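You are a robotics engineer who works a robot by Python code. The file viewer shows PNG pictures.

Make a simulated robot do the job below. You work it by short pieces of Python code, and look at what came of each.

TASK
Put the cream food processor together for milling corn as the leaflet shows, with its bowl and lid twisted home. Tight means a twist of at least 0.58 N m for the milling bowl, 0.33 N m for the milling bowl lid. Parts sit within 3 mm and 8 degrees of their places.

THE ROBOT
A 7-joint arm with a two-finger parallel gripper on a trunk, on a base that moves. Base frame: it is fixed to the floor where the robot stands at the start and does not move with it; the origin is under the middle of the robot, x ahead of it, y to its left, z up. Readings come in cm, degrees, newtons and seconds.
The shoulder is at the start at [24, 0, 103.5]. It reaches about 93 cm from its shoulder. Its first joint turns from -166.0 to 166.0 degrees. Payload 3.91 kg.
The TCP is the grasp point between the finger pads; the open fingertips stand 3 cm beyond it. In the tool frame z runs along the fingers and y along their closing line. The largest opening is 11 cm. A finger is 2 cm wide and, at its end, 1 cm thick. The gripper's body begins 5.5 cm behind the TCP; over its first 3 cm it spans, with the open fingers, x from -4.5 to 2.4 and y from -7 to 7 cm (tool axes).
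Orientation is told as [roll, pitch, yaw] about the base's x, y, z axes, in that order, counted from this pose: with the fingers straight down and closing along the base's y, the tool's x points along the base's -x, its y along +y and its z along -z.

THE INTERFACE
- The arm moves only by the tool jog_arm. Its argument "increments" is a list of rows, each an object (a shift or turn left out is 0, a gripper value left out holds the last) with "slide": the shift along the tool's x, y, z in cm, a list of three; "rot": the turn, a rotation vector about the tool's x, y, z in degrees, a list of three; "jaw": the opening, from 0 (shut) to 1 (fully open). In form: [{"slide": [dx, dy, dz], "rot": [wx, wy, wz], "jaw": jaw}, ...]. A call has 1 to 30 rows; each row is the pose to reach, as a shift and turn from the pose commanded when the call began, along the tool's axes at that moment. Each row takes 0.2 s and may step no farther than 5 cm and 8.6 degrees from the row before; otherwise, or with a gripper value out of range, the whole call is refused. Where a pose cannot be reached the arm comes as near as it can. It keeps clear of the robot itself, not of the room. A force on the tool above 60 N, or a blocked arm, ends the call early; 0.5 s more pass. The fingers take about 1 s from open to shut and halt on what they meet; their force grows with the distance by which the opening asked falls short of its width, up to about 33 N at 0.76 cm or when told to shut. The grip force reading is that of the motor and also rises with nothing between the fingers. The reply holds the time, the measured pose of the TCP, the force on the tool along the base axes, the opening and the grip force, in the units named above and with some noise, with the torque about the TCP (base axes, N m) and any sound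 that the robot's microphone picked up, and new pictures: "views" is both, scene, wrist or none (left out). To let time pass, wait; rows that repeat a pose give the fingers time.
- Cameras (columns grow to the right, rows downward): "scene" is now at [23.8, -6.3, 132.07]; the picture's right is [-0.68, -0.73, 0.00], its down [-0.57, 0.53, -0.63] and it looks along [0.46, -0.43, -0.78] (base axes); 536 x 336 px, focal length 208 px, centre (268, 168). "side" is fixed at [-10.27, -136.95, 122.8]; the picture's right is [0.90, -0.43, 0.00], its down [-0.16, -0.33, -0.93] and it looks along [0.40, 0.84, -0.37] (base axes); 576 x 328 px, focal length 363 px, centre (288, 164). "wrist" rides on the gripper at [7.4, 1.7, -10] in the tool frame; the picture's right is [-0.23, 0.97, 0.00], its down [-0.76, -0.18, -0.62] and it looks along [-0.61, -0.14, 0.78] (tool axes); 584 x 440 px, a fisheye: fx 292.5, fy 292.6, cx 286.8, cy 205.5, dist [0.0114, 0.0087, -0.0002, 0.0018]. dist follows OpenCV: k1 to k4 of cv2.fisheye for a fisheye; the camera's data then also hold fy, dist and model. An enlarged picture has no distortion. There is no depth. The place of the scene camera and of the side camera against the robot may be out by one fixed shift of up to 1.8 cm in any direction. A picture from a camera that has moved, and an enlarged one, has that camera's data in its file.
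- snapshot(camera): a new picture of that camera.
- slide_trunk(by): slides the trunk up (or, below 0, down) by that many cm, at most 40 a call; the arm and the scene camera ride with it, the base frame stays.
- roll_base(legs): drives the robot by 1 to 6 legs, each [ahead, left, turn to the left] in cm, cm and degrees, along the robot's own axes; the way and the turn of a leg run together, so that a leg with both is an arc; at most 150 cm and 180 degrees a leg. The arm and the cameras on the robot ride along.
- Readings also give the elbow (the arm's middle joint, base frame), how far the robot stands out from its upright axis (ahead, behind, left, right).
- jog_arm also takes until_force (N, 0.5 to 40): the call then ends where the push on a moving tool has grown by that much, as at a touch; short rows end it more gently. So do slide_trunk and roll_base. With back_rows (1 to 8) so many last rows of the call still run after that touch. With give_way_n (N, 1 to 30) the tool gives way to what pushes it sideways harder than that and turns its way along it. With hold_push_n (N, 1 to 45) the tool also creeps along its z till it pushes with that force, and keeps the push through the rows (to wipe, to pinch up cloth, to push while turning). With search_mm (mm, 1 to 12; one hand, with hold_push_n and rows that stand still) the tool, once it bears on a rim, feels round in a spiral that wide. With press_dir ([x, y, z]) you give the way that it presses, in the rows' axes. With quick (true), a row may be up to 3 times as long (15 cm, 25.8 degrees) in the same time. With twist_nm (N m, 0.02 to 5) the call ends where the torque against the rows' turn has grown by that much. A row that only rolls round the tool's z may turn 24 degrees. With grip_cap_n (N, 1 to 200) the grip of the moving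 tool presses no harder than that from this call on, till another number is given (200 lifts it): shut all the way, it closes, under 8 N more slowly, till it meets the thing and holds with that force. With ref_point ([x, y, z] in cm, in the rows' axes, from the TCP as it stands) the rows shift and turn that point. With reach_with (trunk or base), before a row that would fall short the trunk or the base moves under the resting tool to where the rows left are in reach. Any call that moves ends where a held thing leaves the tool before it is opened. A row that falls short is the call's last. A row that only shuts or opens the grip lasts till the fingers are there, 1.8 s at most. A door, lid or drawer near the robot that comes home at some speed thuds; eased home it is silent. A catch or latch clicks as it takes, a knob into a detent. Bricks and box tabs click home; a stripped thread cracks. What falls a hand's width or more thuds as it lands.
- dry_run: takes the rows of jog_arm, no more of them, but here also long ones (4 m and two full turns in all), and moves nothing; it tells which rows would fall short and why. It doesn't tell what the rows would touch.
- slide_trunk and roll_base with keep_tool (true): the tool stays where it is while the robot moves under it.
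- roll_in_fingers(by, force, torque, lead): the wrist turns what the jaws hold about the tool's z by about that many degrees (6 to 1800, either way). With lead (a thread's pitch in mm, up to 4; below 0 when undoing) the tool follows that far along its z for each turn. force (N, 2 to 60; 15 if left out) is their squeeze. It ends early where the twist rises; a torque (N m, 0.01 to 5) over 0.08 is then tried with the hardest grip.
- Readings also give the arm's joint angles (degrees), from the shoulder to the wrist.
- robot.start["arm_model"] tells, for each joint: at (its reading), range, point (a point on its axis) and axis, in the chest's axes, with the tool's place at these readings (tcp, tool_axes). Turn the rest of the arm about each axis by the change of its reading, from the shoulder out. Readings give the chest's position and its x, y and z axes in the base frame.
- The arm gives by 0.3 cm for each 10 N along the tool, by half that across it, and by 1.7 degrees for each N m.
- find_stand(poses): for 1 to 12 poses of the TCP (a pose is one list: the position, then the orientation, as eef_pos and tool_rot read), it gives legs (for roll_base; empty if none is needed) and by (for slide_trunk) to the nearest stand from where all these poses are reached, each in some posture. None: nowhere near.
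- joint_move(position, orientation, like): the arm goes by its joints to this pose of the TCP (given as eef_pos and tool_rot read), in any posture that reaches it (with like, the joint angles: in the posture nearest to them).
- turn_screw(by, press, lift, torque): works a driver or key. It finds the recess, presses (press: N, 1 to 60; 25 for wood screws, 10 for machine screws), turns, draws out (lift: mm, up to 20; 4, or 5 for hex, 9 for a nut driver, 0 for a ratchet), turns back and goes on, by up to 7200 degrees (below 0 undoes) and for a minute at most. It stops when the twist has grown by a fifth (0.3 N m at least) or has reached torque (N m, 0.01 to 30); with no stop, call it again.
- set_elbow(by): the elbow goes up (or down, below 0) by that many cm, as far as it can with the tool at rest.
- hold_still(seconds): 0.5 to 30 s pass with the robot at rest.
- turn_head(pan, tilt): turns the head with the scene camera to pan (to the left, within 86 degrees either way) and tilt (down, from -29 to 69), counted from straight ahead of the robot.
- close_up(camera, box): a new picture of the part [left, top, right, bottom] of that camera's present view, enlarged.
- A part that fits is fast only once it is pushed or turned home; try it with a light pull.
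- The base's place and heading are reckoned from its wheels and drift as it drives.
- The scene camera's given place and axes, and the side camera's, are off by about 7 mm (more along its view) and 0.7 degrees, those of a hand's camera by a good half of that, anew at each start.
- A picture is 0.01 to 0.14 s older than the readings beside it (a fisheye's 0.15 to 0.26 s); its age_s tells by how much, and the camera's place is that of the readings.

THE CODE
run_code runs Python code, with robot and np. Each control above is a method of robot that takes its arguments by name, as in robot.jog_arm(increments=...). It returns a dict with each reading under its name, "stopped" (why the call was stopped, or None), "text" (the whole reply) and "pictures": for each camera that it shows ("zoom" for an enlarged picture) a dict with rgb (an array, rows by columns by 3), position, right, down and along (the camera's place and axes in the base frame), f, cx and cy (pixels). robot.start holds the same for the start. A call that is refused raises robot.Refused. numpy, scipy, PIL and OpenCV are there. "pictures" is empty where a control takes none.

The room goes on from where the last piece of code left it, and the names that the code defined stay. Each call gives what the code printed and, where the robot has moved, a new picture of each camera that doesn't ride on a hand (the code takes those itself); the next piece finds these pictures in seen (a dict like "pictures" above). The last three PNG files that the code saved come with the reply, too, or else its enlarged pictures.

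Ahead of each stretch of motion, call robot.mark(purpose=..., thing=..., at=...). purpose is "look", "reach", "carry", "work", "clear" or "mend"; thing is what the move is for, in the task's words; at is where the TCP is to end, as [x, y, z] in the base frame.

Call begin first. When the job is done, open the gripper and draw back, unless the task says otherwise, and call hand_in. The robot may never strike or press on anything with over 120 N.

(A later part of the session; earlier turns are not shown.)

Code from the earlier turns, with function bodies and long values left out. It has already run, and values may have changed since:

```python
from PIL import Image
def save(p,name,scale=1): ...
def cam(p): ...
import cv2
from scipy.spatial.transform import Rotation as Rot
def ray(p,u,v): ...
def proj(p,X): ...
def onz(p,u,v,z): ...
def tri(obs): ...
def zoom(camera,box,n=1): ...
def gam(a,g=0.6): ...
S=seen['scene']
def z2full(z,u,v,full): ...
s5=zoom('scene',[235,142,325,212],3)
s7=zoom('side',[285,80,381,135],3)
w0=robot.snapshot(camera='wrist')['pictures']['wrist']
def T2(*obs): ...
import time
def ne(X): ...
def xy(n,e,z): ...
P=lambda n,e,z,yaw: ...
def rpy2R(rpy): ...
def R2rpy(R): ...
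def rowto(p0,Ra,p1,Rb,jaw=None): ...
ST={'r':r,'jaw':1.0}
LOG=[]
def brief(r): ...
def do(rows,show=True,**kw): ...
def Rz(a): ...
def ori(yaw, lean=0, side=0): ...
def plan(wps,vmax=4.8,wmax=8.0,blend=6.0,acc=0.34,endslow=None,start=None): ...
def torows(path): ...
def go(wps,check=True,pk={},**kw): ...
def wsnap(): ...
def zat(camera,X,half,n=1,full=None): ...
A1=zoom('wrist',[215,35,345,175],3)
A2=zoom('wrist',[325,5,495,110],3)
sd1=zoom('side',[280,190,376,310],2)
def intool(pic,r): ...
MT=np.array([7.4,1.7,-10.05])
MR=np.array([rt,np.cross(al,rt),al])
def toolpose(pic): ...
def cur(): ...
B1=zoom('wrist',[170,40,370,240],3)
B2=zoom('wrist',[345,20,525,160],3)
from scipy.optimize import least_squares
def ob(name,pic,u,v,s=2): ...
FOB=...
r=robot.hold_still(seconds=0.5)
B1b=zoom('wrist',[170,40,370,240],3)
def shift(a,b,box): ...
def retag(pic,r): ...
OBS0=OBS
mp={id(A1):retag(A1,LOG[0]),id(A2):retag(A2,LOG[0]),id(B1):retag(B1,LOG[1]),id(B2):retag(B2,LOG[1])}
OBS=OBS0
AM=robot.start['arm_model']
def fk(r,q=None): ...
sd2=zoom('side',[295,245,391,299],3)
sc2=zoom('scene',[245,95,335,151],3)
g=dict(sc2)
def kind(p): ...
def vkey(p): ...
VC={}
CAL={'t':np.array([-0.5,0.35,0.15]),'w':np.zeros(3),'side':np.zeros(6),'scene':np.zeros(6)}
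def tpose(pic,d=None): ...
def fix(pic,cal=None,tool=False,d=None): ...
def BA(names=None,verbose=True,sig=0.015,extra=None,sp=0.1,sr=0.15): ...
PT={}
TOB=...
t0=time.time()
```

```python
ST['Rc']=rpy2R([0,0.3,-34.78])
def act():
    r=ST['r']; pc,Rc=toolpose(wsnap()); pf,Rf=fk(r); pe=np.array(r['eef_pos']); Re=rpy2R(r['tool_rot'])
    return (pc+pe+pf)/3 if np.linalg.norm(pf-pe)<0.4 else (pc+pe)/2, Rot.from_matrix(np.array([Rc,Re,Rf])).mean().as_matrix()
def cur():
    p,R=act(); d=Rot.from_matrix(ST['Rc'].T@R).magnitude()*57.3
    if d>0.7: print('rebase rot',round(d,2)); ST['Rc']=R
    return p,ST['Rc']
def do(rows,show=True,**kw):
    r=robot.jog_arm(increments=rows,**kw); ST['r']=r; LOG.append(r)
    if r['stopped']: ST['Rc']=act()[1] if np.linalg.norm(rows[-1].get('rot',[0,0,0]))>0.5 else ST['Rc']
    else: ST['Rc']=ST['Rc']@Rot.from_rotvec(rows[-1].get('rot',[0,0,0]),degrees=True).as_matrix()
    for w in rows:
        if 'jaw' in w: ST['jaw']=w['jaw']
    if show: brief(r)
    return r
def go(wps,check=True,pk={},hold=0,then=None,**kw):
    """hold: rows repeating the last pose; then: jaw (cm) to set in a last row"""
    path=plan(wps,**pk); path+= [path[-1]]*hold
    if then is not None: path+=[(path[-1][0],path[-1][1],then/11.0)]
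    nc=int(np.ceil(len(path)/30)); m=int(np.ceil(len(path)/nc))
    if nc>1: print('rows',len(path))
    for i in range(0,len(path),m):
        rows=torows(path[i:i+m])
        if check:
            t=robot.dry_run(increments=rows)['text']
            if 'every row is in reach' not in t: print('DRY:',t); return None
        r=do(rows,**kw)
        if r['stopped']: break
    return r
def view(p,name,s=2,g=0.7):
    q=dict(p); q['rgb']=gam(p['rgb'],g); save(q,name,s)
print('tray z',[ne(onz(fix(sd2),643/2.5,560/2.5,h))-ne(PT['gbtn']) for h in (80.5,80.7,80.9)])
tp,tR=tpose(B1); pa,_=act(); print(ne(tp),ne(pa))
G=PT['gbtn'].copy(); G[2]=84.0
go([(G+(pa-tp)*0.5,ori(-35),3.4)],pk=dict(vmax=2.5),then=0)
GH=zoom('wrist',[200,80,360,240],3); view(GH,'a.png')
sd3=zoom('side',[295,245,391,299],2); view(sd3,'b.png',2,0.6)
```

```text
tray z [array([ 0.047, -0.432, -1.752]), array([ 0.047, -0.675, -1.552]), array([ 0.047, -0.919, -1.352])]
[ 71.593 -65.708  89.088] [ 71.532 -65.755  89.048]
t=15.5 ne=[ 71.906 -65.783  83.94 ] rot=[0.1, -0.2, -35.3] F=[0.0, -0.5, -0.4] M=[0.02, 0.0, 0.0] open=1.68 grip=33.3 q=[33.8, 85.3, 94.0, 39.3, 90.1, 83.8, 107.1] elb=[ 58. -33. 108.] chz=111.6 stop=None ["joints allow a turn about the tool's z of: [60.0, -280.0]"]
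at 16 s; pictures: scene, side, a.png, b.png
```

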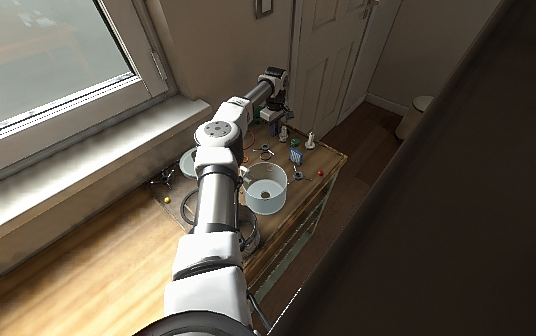

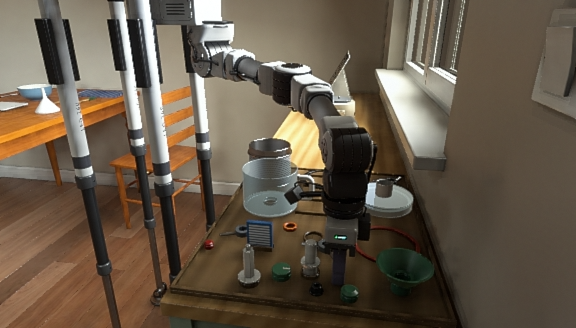

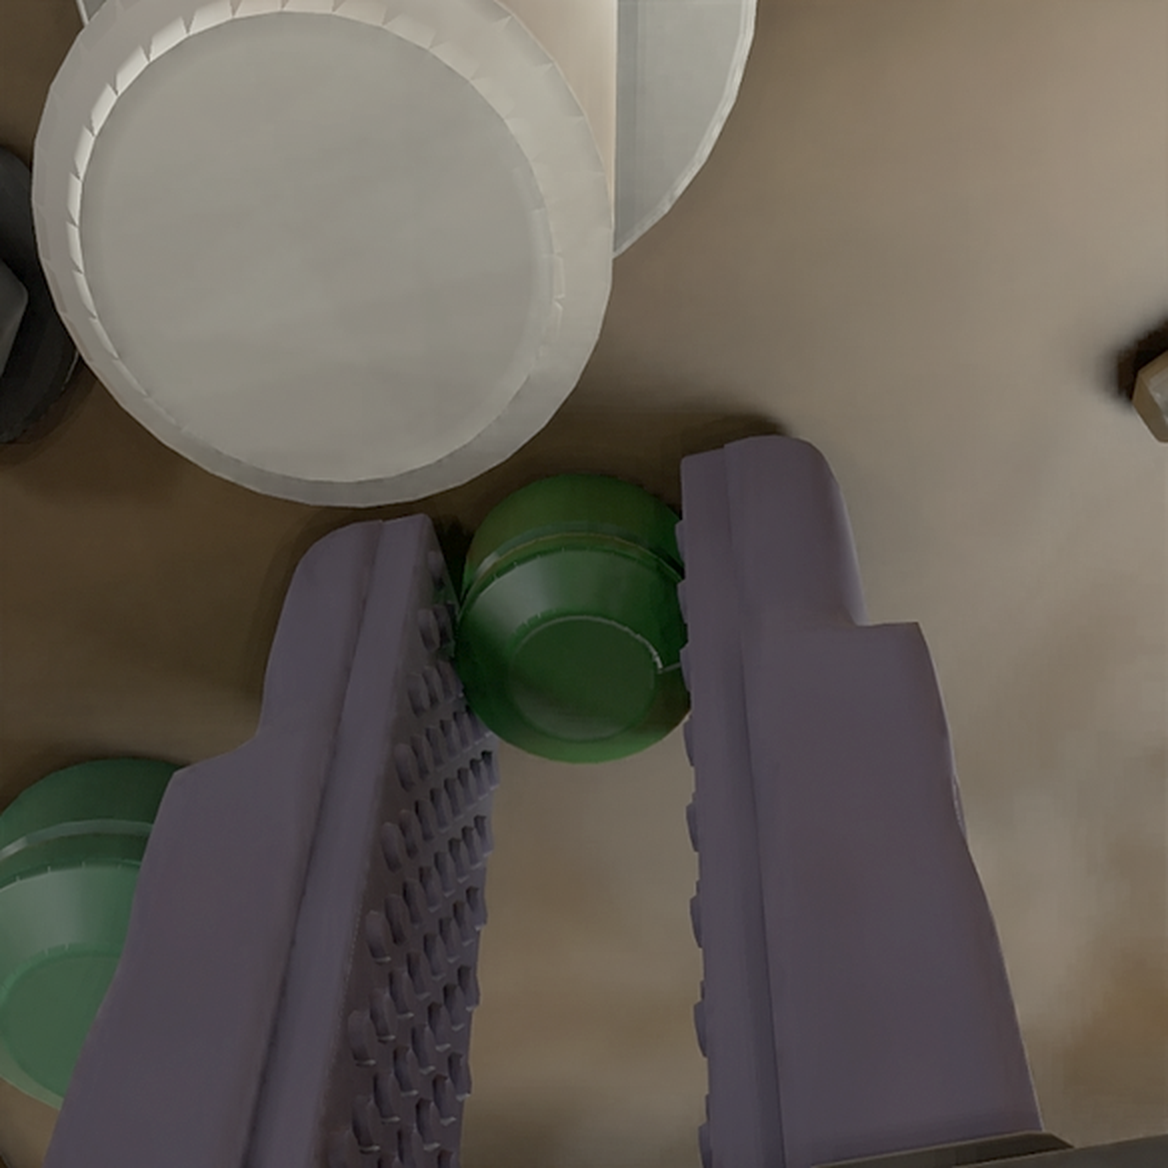

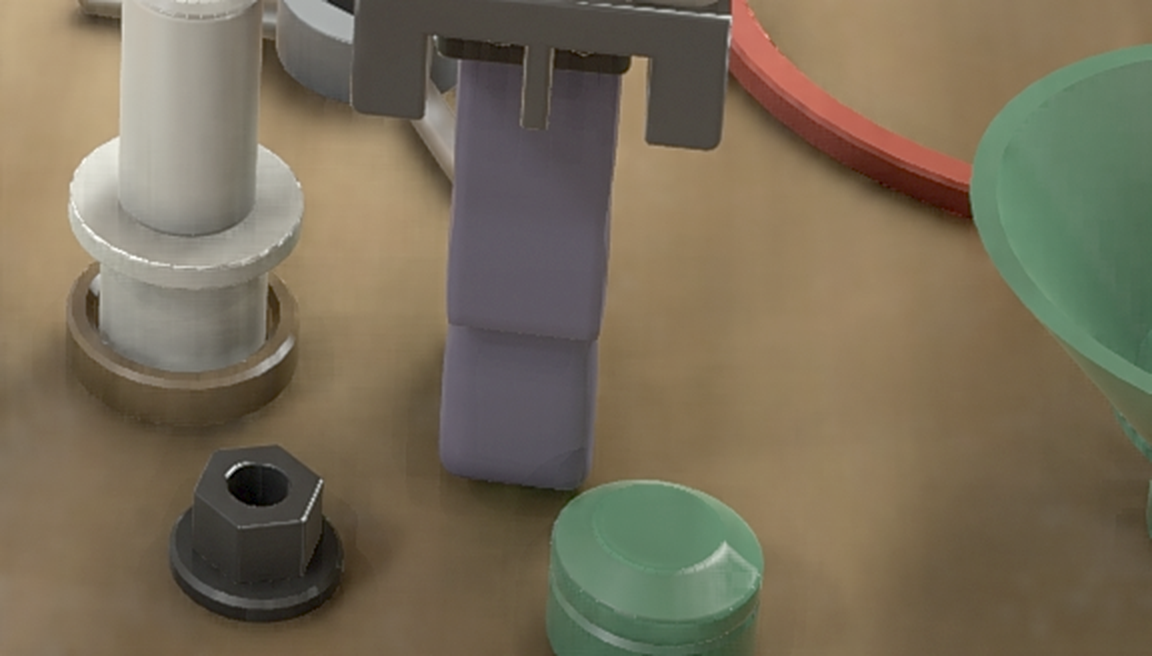

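```python
from scipy.ndimage import map_coordinates, gaussian_filter
def circ(C,r,a,R=None):
    P=np.stack([r*np.cos(a),r*np.sin(a),0*a],1)
    return np.array(C)+(P if R is None else P@R.T)
def edges(q,P,Pn,w=5,sign=0,sm=0.8):
    """P: 3D model points, Pn: same points moved outward. returns uv, strength"""
    im=gaussian_filter(q['rgb'].astype(float)**0.7,(sm,sm,0)); uv=proj(q,P); nv=proj(q,Pn)-uv
    tg=np.gradient(uv,axis=0); tg/=np.linalg.norm(tg,axis=1)[:,None]+1e-9
    n2=np.stack([tg[:,1],-tg[:,0]],1); n2*=np.sign((n2*nv).sum(1))[:,None]
    s=np.arange(-w,w+0.01,0.25); out=[];S_=[]
    for a,b,t in zip(uv,n2,tg):
        pr=0
        for k in (-1,0,1):
            xy_=a+s[:,None]*b+k*t
            pr=pr+np.stack([map_coordinates(im[:,:,c],xy_.T[::-1]-0.5,order=1,mode='nearest') for c in range(3)],1)
        g=np.gradient(gaussian_filter(pr,(2,0)),axis=0); m=np.linalg.norm(g,axis=1) if sign==0 else sign*g.sum(1)
        i=int(np.argmax(m[2:-2]))+2; out.append(a+s[i]*b)
        ok=(3<a[0]<im.shape[1]-3) and (3<a[1]<im.shape[0]-3)
        S_.append(m[i] if ok else 0)
    return np.array(out),np.array(S_)
def rays(q,uv): return np.array([ray(q,u,v)[1] for u,v in uv])
def fitc(q,C,r,free='xyr',arcs=((0,360),),w=6,sign=0,n=72,R=None,it=3,draw=None,thr=0.25):
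    """q: fixed camera dict; circle normal to z (or R[:,2])"""
    C=np.array(C,float); Rm=np.eye(3) if R is None else R; x=np.array([*C,r]); idx=['xyzr'.index(c) for c in free]
    for k in range(it):
        UV=[];SS=[]
        for a0,a1 in arcs:
            a=np.radians(np.linspace(a0,a1,max(4,int(n*abs(a1-a0)/360))))
            uv,s=edges(q,circ(x[:3],x[3],a,R),circ(x[:3],x[3]*1.05,a,R),w if k==0 else max(2.5,w/(k+1)),sign); UV.append(uv); SS.append(s)
        UV=np.vstack(UV); SS=np.concatenate(SS); m=(SS>thr*np.median(SS[SS>0])); UV=UV[m]; D=rays(q,UV); o=np.array(q['position'])
        def res(y):
            z=x.copy(); z[idx]=y; t=((z[:3]-o)@Rm[:,2])/(D@Rm[:,2]); return (np.linalg.norm(o+D*t[:,None]-z[:3],axis=1)-z[3])/t*q['f']
        s=least_squares(res,x[idx],loss='cauchy',f_scale=0.7); x[idx]=s.x
    if draw is not None: draw.append((x[:3].copy(),x[3],R,UV))
    return x[:3],x[3],(round(float(np.median(np.abs(s.fun))),2),int((np.abs(s.fun)<1).sum()),len(s.fun))
def overlay(q,name,circles=(),pts=(),lines=(),s=2,g=0.7,crop=None):
    im=np.array(Image.fromarray(gam(q['rgb'],g)).resize((int(q['rgb'].shape[1]*s),int(q['rgb'].shape[0]*s)),Image.LANCZOS))
    I=lambda uv: np.round((np.array(uv)*s-0.5)*16).astype(np.int32)
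    for c in circles:
        uv=proj(q,circ(c[0],c[1],np.radians(np.arange(0,360,4.)),c[2] if len(c)>2 else None))
        for u in I(uv): cv2.circle(im,tuple(int(a) for a in u),16,(255,0,255),-1,cv2.LINE_AA,4)
        if len(c)>3:
            for u in I(c[3]): cv2.circle(im,tuple(int(a) for a in u),16,(0,255,255),-1,cv2.LINE_AA,4)
    for P_ in pts:
        u=I(proj(q,P_)[0]); cv2.circle(im,tuple(int(a) for a in u),64,(255,0,0),1,cv2.LINE_AA,4)
    for L in lines: cv2.polylines(im,[I(proj(q,L))],False,(255,255,0),1,cv2.LINE_AA,4)
    if crop is not None: im=im[crop[1]:crop[3],crop[0]:crop[2]]
    Image.fromarray(im).save(name)
q=fix(B1); d=[]
print('tray view top',fitc(q,PT['gbtn'],0.5,draw=d,w=4)); print('outer',fitc(q,PT['gbtn']-[0,0,0.25],0.9,draw=d,w=4))
RT=d[0][1]; RO=d[1][1]
q=fix(GH,tool=True); d=[]; X=onz(q,583/2,678/2,1.72); print(X)
print('top',fitc(q,X,RT,draw=d,w=4)); print('top z free',fitc(q,X,RT,'xyz',w=4)); print('outer',fitc(q,X+[0,0,0.25],RO,draw=d,w=4,arcs=((-60,60),(130,230)))); print('outer z free',fitc(q,X+[0,0,0.25],RO,'xyz',w=4,arcs=((-60,60),(130,230))))
print('bottom',fitc(q,X+[0,0,1.35],RO,'z',draw=d,w=8,arcs=((-45,45),)))
overlay(q,'a.png',d,crop=(380,400,800,820))
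print('base pins',[ne(x) for x in ([81.952,2.607,90.712],[70.121,3.744,85.955],[71.769,6.098,85.979],[73.396,8.436,86.013],[75.39,12.498,85.995])])
print('leaflet corner',ne(onz(s5,185/2,343/2,81)),ne(onz(S,540/2,190/2,110)))
for n,a,b in [('shaft',(605,125),(646,197)),('green',(533,470),(360,343)),('dial',(293,328),(367,285))]:
    print(n,ne(tri([(fix(s5) if kind(s5)=='scene' else s5,a[0]/2,a[1]/2),(fix(s7),b[0]/2,b[1]/2)])[0]))
```

```text
tray view top (array([ 21.283, -95.089,  82.252]), np.float64(0.5171608260277158), (0.26, 69, 72))
outer (array([ 21.271, -95.101,  82.002]), np.float64(0.8792825259101865), (0.25, 68, 72))
[0.105 0.035 1.72 ]
top (array([0.103, 0.024, 1.72 ]), np.float64(0.5072521207054824), (0.3, 59, 72))
top z free (array([-0.031, -0.015,  1.949]), np.float64(0.5171608260277158), (0.3, 59, 72))
outer (array([0.092, 0.015, 1.97 ]), np.float64(0.8686336173773139), (0.26, 41, 43))
outer z free (array([ 0.007, -0.01 ,  2.117]), np.float64(0.8792825259101865), (0.26, 41, 43))
bottom (array([0.105, 0.035, 3.114]), np.float64(0.8792825259101865), (0.65, 15, 18))
base pins [array([65.636, 49.141, 90.712]), array([55.292, 43.287, 85.955]), array([55.292, 46.16 , 85.979]), array([55.284, 49.009, 86.013]), array([54.587, 53.48 , 85.995])]
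leaflet corner [54.443 59.521 81.   ] [ 63.175  54.864 110.   ]
shaft [66.506 49.84  89.582]
green [56.13  43.973 84.649]
dial [55.37  54.437 84.617]
at 16 s; pictures: a.png
```

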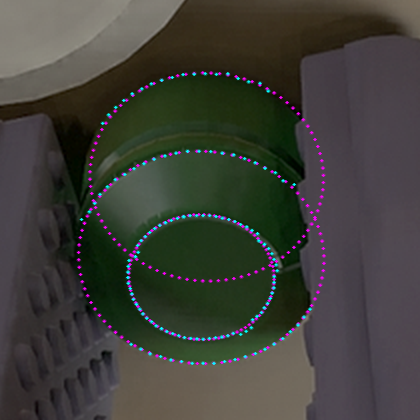

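```python
PIN={'green':xy(56.1,44.0,84.7),'yellow':xy(56.1,46.85,84.7),'red':xy(56.1,49.7,84.7),'dial':xy(55.4,54.3,84.7),'shaft':xy(66.5,49.85,89.6)}
robot.mark(purpose='carry',thing='green button',at=list(xy(56.1,44,87)))
p,_=cur()
go([(p+[0,0,13],ori(-35),None),(xy(63,-10,100),ori(10),None),(xy(56.1,43.5,97),ori(55),None)],pk=dict(blend=7),hold=1)
W3=wsnap(); save(W3,'a.png',2)
T1=zoom('scene',[140,85,360,275],3); view(T1,'b.png',2.5,0.65)
```

```text
t=21.5 ne=[55.911 43.727 97.02 ] rot=[0.0, 0.0, 54.9] F=[0.3, 0.4, 0.1] M=[0.0, 0.03, 0.0] open=1.68 grip=32.8 q=[-104.4, 93.5, 85.4, 80.3, 87.3, 95.1, 114.0] elb=[ 24.  26. 114.] chz=111.59 stop=None ["joints allow a turn about the tool's z of: [50.0, -280.0]"]
at 22 s; pictures: scene, side, a.png, b.png
```

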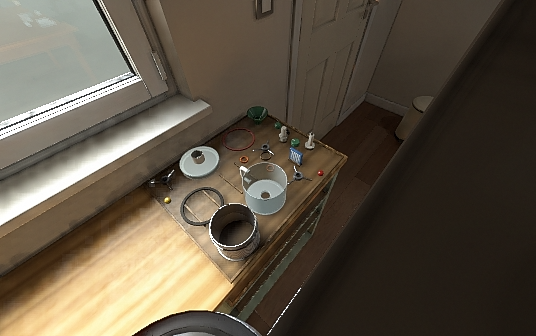

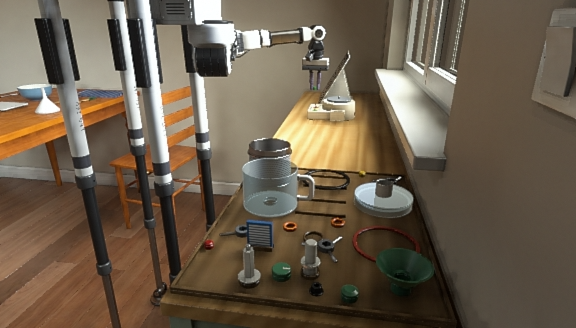

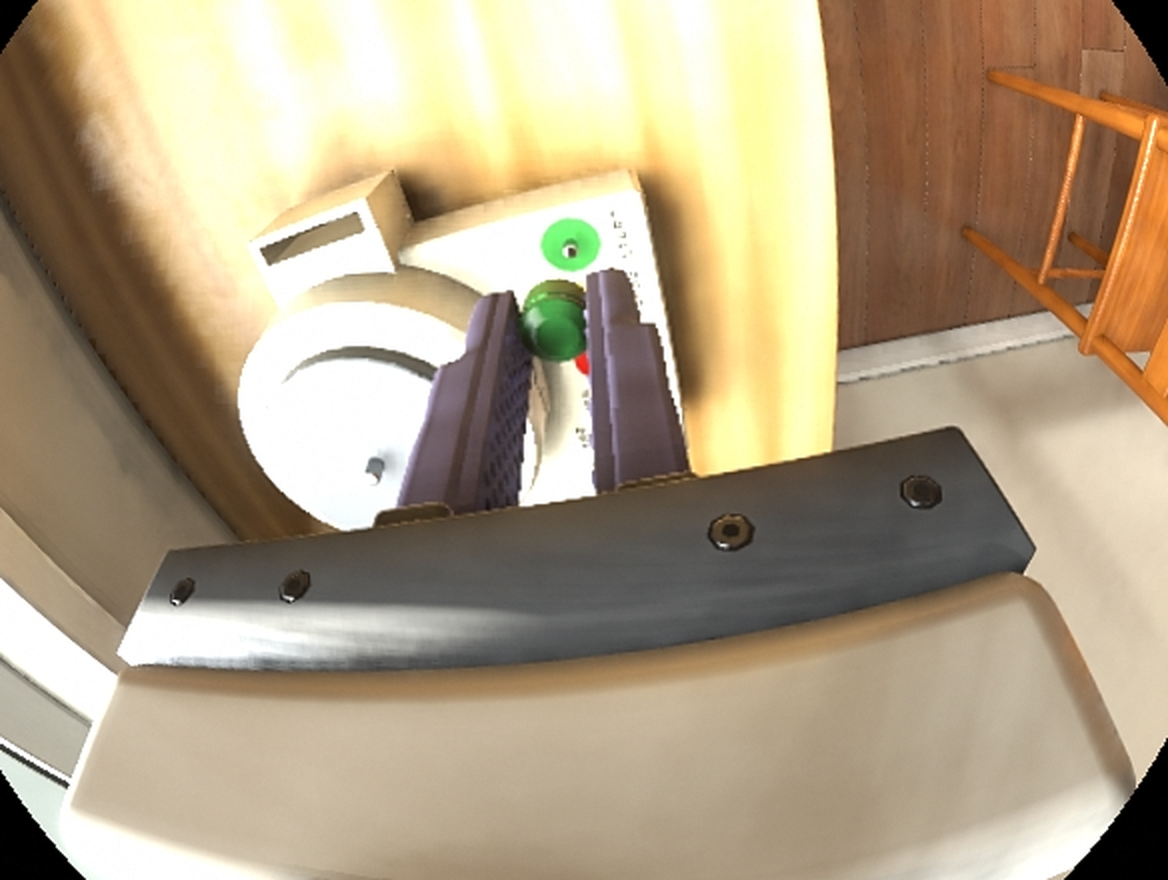

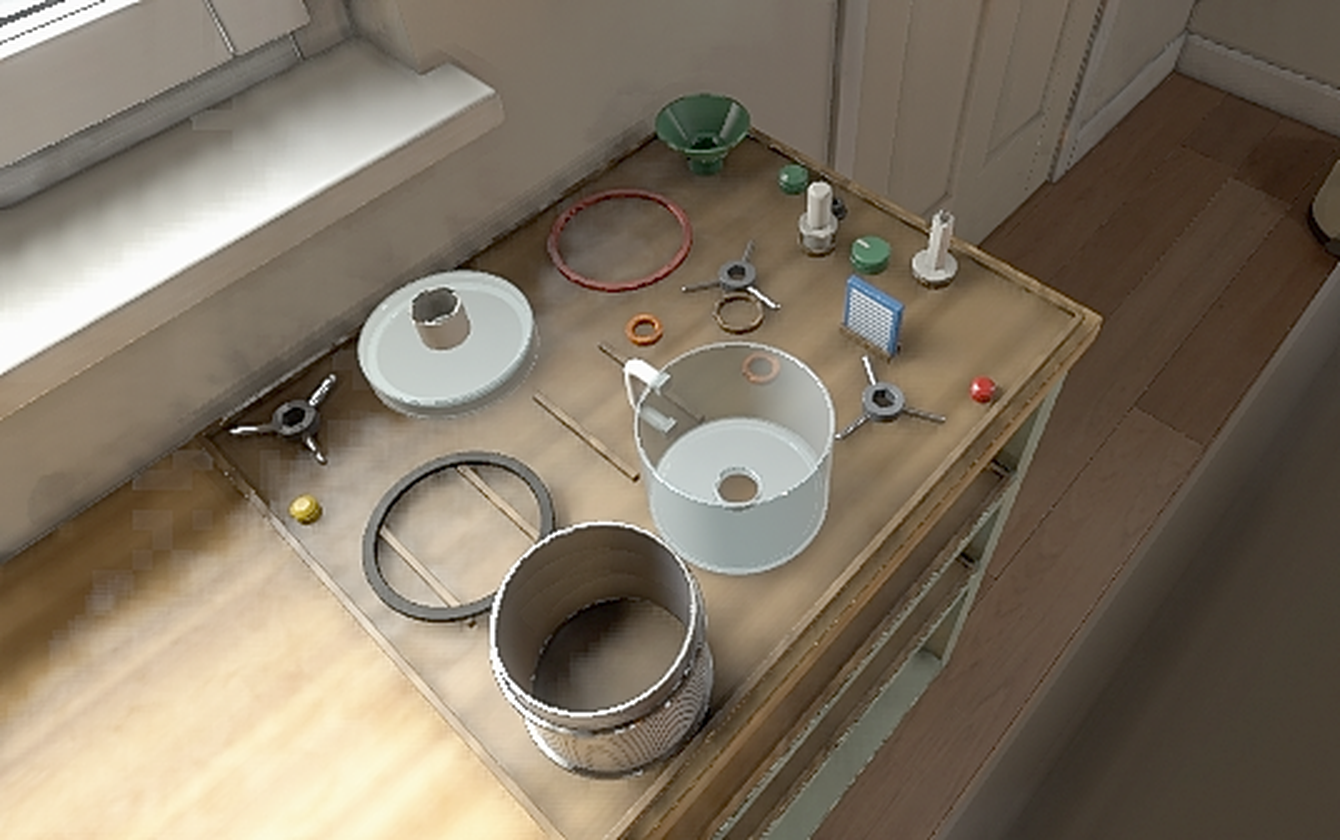

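```python
TZ={}
for k,b in dict(lid=[140,140,230,200],ring=[155,178,245,234],sieve=[190,195,290,265],bowl=[220,155,320,220],far=[215,100,305,156],mid=[225,135,335,192]).items(): TZ[k]=zoom('scene',b,3)
robot.mark(purpose='look',thing='food processor base',at=list(cur()[0]))
r=robot.turn_head(pan=55,tilt=40); ST['r']=r
S2=r['pictures']['scene']
C1=zoom('wrist',[110,70,350,270],3); view(C1,'a.png',2.5,1.5)
sc3=zat('scene',xy(60,48,90),55,3); view(sc3,'b.png',2.5,1.0)
sd4=zoom('side',[285,68,381,122],3); view(sd4,'c.png',2.5,1.0)
```

```text
at 24 s; pictures: scene, side, a.png, b.png, c.png
```

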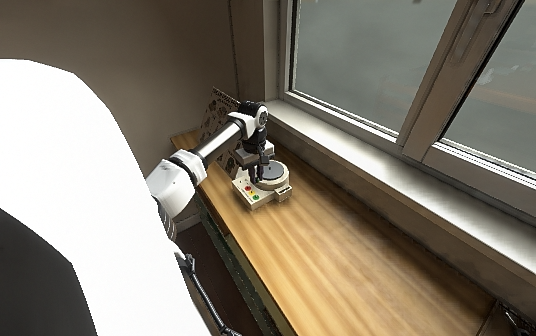

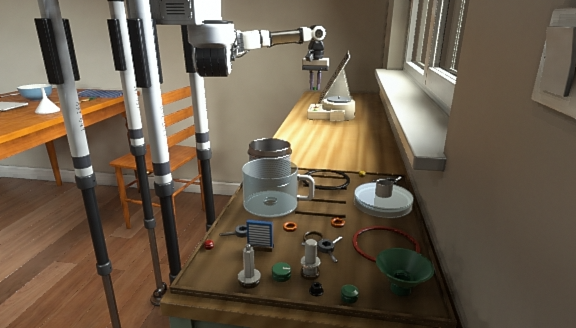

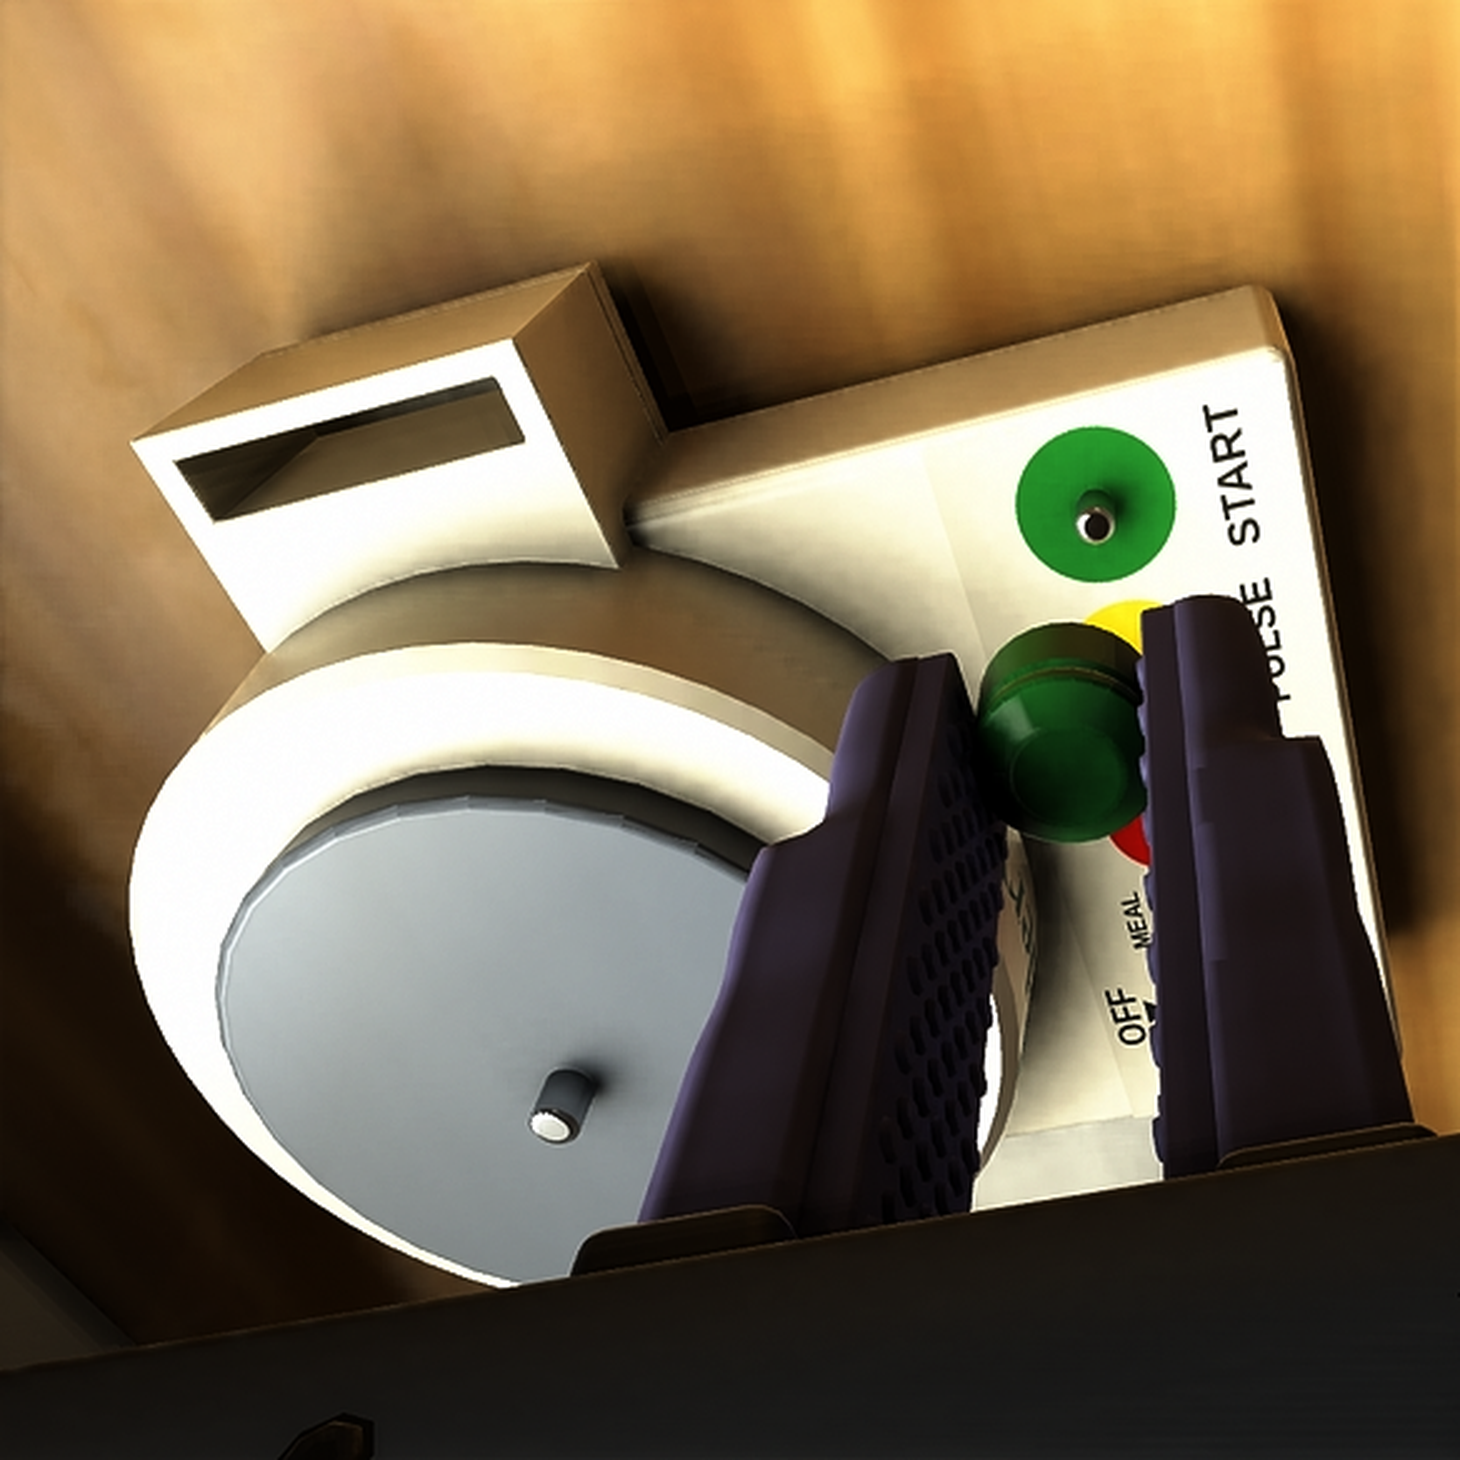

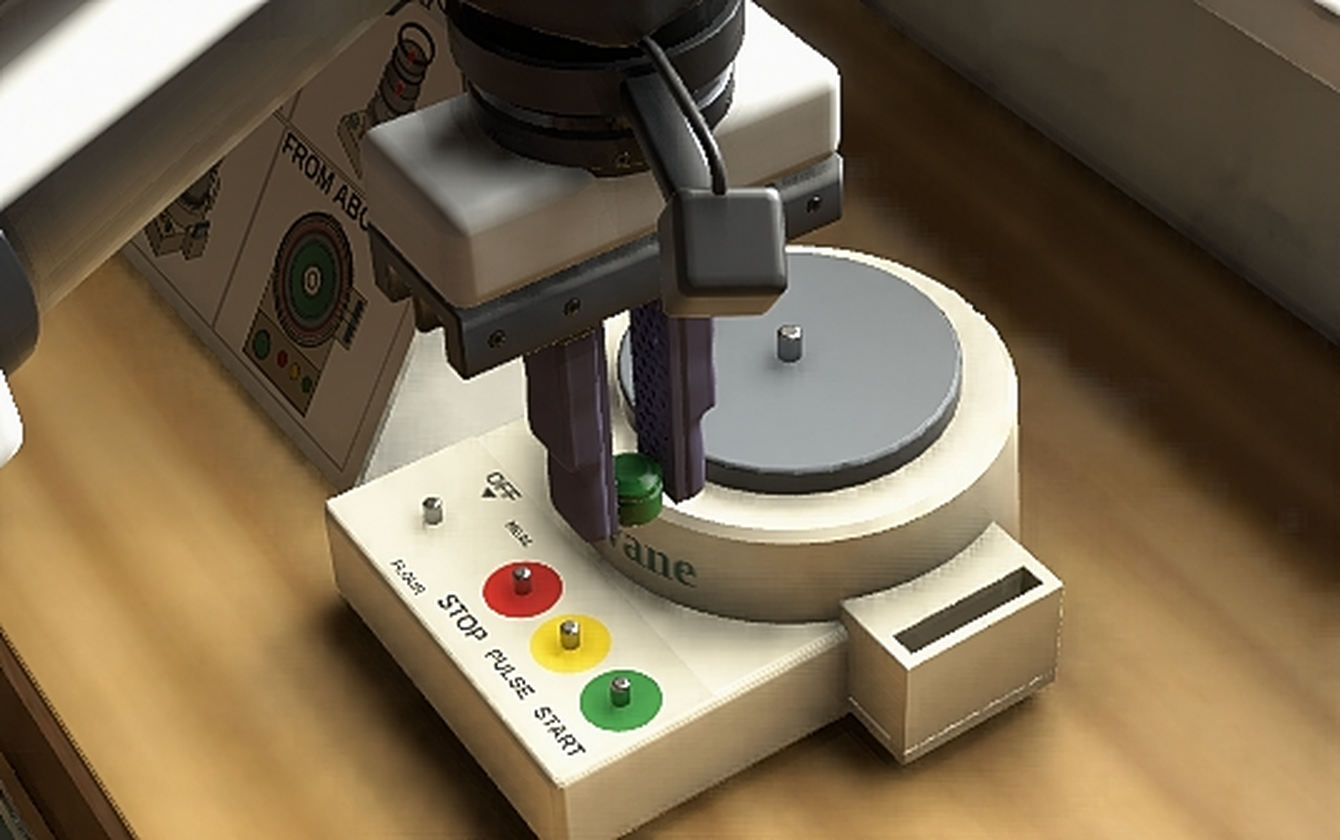

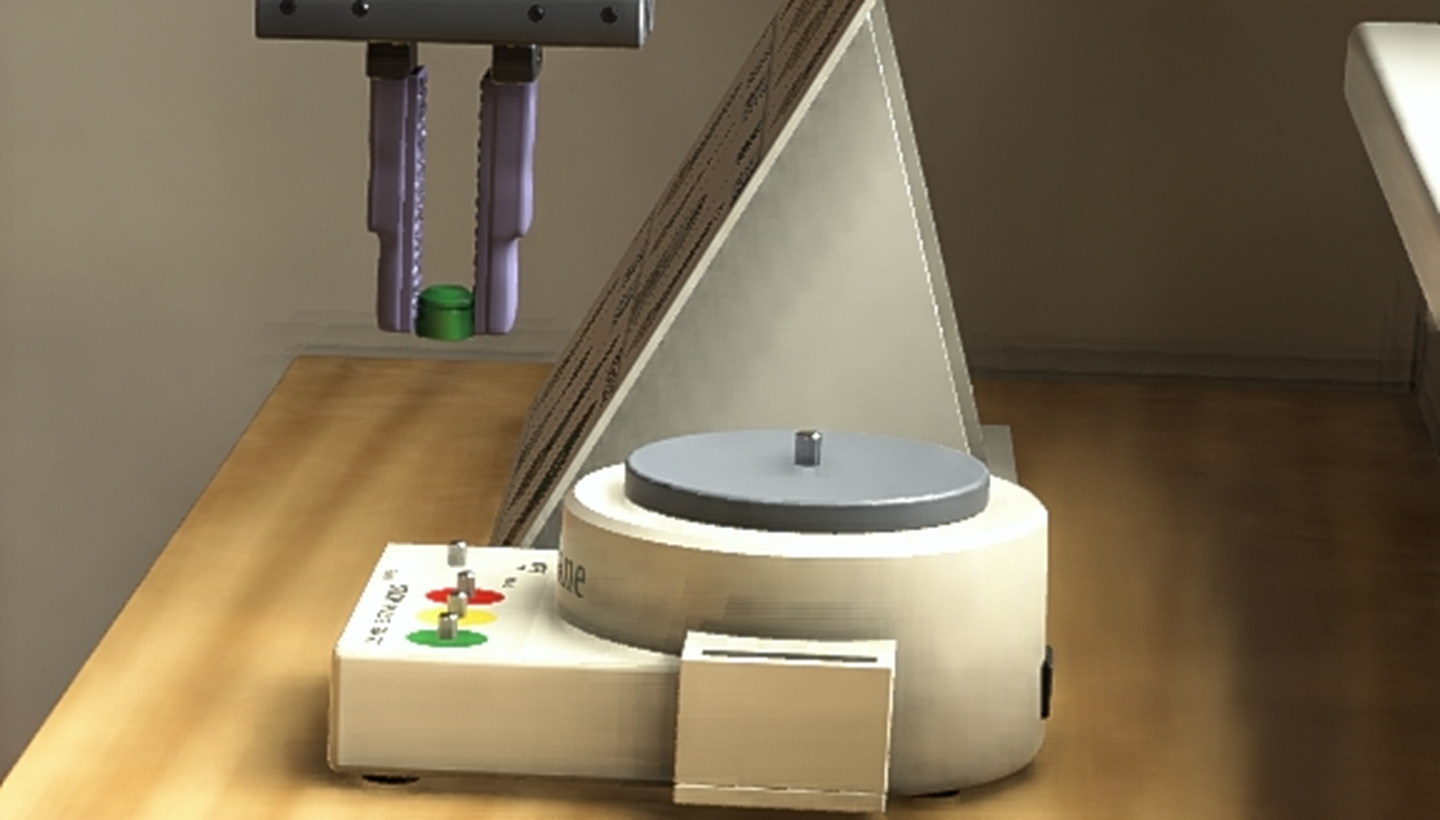

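```python
def kind(p):
    if np.allclose(p['position'],[-10.27,-136.95,122.8],atol=0.01): return 'side'
    if abs(p['right'][2])<2e-4 and p['position'][2]>128 and np.hypot(p['position'][0]-11,p['position'][1]+19.7)<20:
        return 'scene' if p['along'][1]<-0.3 else 'scene2'
    return 'wrist'
CAL['scene2']=CAL['scene'].copy()
import inspect
def BA(names=None,verbose=True,sig=0.015,extra=None,sp=0.1,sr=0.15,show=None):
    CN=['side','scene','scene2']
    names=[n for n in (names or OBS) if len(set(vkey(o[0]) for o in OBS[n]))>1]
    keys=sorted(set([vkey(o[0]) for n in names for o in OBS[n] if kind(o[0])=='wrist']+[vkey(t[4]) for t in TOB]))
    ki={k:i for i,k in enumerate(keys)}; o0=9+6*len(CN); o1=o0+6*len(keys)
    X0=[tri([(fix(p),u,v) for p,u,v in OBS[n]])[0] for n in names]
    pics={id(o[0]):o[0] for n in names for o in OBS[n]}; pics.update({id(t[0]):t[0] for t in TOB})
    kk={i:(kind(p),vkey(p)) for i,p in pics.items()}
    def cdir(p,u,v):
        q=dict(p); q['right'],q['down'],q['along']=np.eye(3); return ray(q,u,v)[1]
    rep={kk[i]:p for i,p in pics.items()}; RK=list(rep); ri={k:i for i,k in enumerate(RK)}
    Lo=[(i,ri[kk[id(p)]],cdir(p,u,v),kk[id(p)][0]=='wrist') for i,n in enumerate(names) for p,u,v in OBS[n]]
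    Li=np.array([l[0] for l in Lo]); Lk=np.array([l[1] for l in Lo]); Lc=np.array([l[2] for l in Lo]); Lw=np.array([l[3] for l in Lo])
    FC=[(cdir(p,u,v),sx,sy,op) for p,u,v,sx,sy,op in FOB]
    def res(x):
        cal={'t':x[:3],'w':x[3:6]}; cal.update({c:x[9+6*i:15+6*i] for i,c in enumerate(CN)}); xf,dl,zt=x[6:9]; out=[]
        D=lambda k: x[o0+6*ki[k]:o0+6*ki[k]+6]
        Fo=[];FA=[]
        for k in RK:
            q=fix(rep[k],cal,d=D(k[1]) if k[0]=='wrist' else None); Fo.append(q['position']); FA.append([q['right'],q['down'],q['along']])
        Fo=np.array(Fo); FA=np.array(FA); XX=x[o1:].reshape(-1,3)
        d=np.einsum('ni,nij->nj',Lc,FA[Lk]); w=XX[Li]-Fo[Lk]; e=w-d*(w*d).sum(1)[:,None]
        out+=list((e/np.where(Lw,sig,0.0005*np.linalg.norm(w,axis=1))[:,None]).ravel())
        A=Rot.from_rotvec(cal['w'],degrees=True).as_matrix()@MR.T; o=MT+cal['t']
        for c,sx,sy,op in FC:
            X=np.array([sx*xf,sy*(op/2+dl),zt]); d=A@c; e=(X-o)-d*((X-o)@d); out+=list(e/0.025)
        for p,u,v,Xt,wp,s in TOB:
            tp,tR=tpose(wp,D(vkey(wp))); X=tp+tR@Xt; j=ri[kk[id(p)]]; o=Fo[j]; d=cdir(p,u,v)@FA[j]; e=(X-o)-d*((X-o)@d); out+=list(e/s)
        out+=list(x[:3]/0.4)+list(x[3:6]/0.35)+[(xf-0.95)/0.1,dl/0.1,(zt-3)/0.05]
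        for a in range(9,o0,6): out+=list(x[a:a+3]/1.3)+list(x[a+3:a+6]/0.7)
        out+=list((x[o0:o1].reshape(-1,6)/np.array([sp]*3+[sr]*3)).ravel())
        if extra: out+=list(extra(dict(zip(names,XX))))
        return np.array(out)
    s=least_squares(res,np.concatenate([CAL['t'],CAL['w'],[0.95,0,3]]+[CAL[c] for c in CN]+[VC.get(k,np.zeros(6)) for k in keys]+X0),loss='soft_l1',f_scale=2,max_nfev=25)
    sd=np.sqrt(np.diag(np.linalg.inv(s.jac.T@s.jac)))
    CAL.update(t=s.x[:3],w=s.x[3:6]); CAL.update({c:s.x[9+6*i:15+6*i] for i,c in enumerate(CN)})
    for k in keys: VC[k]=s.x[o0+6*ki[k]:o0+6*ki[k]+6]
    print('cal',s.x[:9],'sd',sd[:9],'\n',{c:CAL[c] for c in CN},'rms',np.sqrt(np.mean(s.fun**2)))
    PT.update({n:s.x[o1+3*i:o1+3*i+3] for i,n in enumerate(names)})
    if verbose:
        for k in keys: print('view',ne(k[:3]).round(0),VC[k])
        for i,n in enumerate(names):
            if show is None or n.startswith(show): print(n,ne(PT[n]),sd[o1+3*i:o1+3*i+3],tri([(fix(p),u,v) for p,u,v in OBS[n]])[1])
for k in ('h4','h5'): OBS.pop(k)
tab={'Pg':[(1096,526),(621,683),(448,615)],'Pgd':[(1096,504),(621,701),(447,638)],'Ps':[(550,1125),(790,331),(808,433)],'Pb1':[(513,338),(909,668),(681,658)],'Pb2':[(131,442),(1063,585),(894,667)],
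'Ps1':[(495,376),(912,655),None],'Ps2':[(525,440),(893,636),None],'Ps3':[(215,521),(1024,566),None],'Ps4':[(174,461),(1043,584),None],'Pb3':[(617,567),(842,603),(688,632)],'Pb4':[(592,262),(904,764),(674,803)],
'Py':[None,(570,626),(457,594)],'Pr':[None,(522,572),(466,573)],'Pd':[None,(432,502),(457,543)],'Pyd':[None,(570,644),(457,618)],'Prd':[None,(522,590),(465,597)]}
for n,l in tab.items():
    for p,a in zip((C1,sc3,sd4),l):
        if a: ob(n,p,*a,2.5)
BT=np.array([0.05,0,1.82])
TOB+=[(sc3,637/2.5,466/2.5,BT,C1,0.06),(sd4,446/2.5,290/2.5,BT,C1,0.08)]
def extra(P):
    o=[]
    for grp in (['Pb1','Pb2','Pb3','Ps1','Ps2','Ps3','Ps4'],['Pg','Py','Pr'],['Pgd','Pyd','Prd']):
        z=np.array([P[g][2] for g in grp]); o+=list((z-z.mean())/0.015)
    for a,b in (('Pg','Pgd'),('Py','Pyd'),('Pr','Prd'),('Pb1','Pb4')): o+=list((P[a]-P[b])[:2]/0.02)
    return o
BA(extra=extra,show='P')
print('tool',ne(tpose(C1)[0]),R2rpy(tpose(C1)[1]),ne(act()[0]))
```

```text
cal [-0.394  0.263 -0.    -0.166 -0.053 -0.161  0.966  0.092  2.972] sd [0.06  0.056 0.076 0.186 0.21  0.133 0.015 0.02  0.048] 
 {'side': array([ 1.869, -0.767, -0.32 , -0.161, -0.348, -0.385]), 'scene': array([ 0.007, -0.915, -0.884,  0.532, -1.081,  0.189]), 'scene2': array([ 0.947,  0.812, -0.919,  0.547,  0.236,  0.031])} rms 0.5548503686141352
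view [ 62. -64. 106.] [ 0.209 -0.022  0.033 -0.009 -0.106 -0.063]
view [ 64. -64.  99.] [-0.066  0.013  0.044  0.037  0.07  -0.03 ]
view [ 64. -64.  99.] [-0.095  0.013 -0.067  0.014  0.018 -0.   ]
view [ 54.  36. 107.] [-0.01   0.001  0.001  0.027  0.056  0.018]
Pg [56.103 45.144 85.096] [0.114 0.114 0.139] [0.01, 0.01, 0.01]
Pgd [56.1   45.132 84.3  ] [0.114 0.114 0.141] [0.01, 0.03, 0.03]
Ps [66.479 50.98  89.898] [0.166 0.121 0.152] [0.02, 0.02, 0.02]
Pb1 [63.494 40.636 85.079] [0.117 0.112 0.13 ] [0.02, 0.03, 0.01]
Pb2 [69.633 40.713 85.078] [0.13  0.118 0.13 ] [0.02, 0.02, 0.04]
Ps1 [63.972 41.054 85.078] [0.118 0.111 0.13 ] [0.01, 0.01]
Ps2 [63.978 41.993 85.079] [0.119 0.111 0.13 ] [0.01, 0.01]
Ps3 [69.142 42.059 85.078] [0.132 0.118 0.13 ] [0.02, 0.02]
Ps4 [69.181 41.105 85.079] [0.13  0.118 0.13 ] [0.02, 0.02]
Pb3 [63.504 44.116 85.077] [0.121 0.112 0.13 ] [0.04, 0.05, 0.02]
Pb4 [63.507 40.636 80.818] [0.119 0.114 0.145] [0.02, 0.02, 0.05]
Py [56.097 48.03  85.093] [0.13  0.127 0.14 ] [0.01, 0.01]
Pr [56.092 50.891 85.095] [0.138 0.136 0.14 ] [0.0, 0.0]
Pd [55.373 55.299 85.098] [0.179 0.174 0.18 ] [0.02, 0.02]
Pyd [56.094 48.032 84.301] [0.13  0.127 0.142] [0.03, 0.03]
Prd [56.087 50.894 84.302] [0.138 0.137 0.142] [0.01, 0.01]
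tool [55.94  43.51  96.968] [-0.019 -0.104 55.021] [55.936 43.602 96.983]
at 24 s; pictures: none, as the robot has not moved
```

```python
def moveheld(X,Ht,R,dz=0,ref=None,**kw):
    """bring tool point Ht to world point X(+dz); ref = (p,R) true tool pose now"""
    pa,_=cur(); tp=ref[0] if ref is not None else pa
    return go([(np.array(X)+[0,0,dz]-R@np.array(Ht)+(pa-tp),R,None)],**kw)
HB=np.array([0.05,0,3.2])
moveheld(PT['Pg'],HB,ori(55),0.6,ref=tpose(C1),pk=dict(vmax=3,endslow=0.2),hold=1)
C2=zoom('wrist',[90,70,370,270],3)
q=fix(C2); d=[]
print(fitc(fix(C1),PT['Pgd'],1.25,'r'))
overlay(q,'a.png',[(PT['Pgd'],1.25)],[PT[k] for k in ('Ps1','Ps2','Ps3','Ps4','Pb1','Pb2','Pb3','Pb4')],s=2.5,g=1.3)
sc4=zat('scene',PT['Pg']+[0,0,1],45,3); view(sc4,'b.png',2.5,1.0)
```

```text
t=25.4 ne=[56.301 45.087 89.06 ] rot=[0.0, 0.0, 54.9] F=[0.3, -0.3, 0.2] M=[0.03, 0.0, 0.0] open=1.68 grip=32.6 q=[-102.8, 87.8, 90.5, 76.6, 92.0, 89.0, 116.4] elb=[ 25.  26. 110.] chz=111.59 stop=None ["joints allow a turn about the tool's z of: [50.0, -290.0]"]
(array([71.841,  4.792, 84.3  ]), np.float64(1.2532937478321224), (0.69, 62, 72))
at 25 s; pictures: scene, side, a.png, b.png
```

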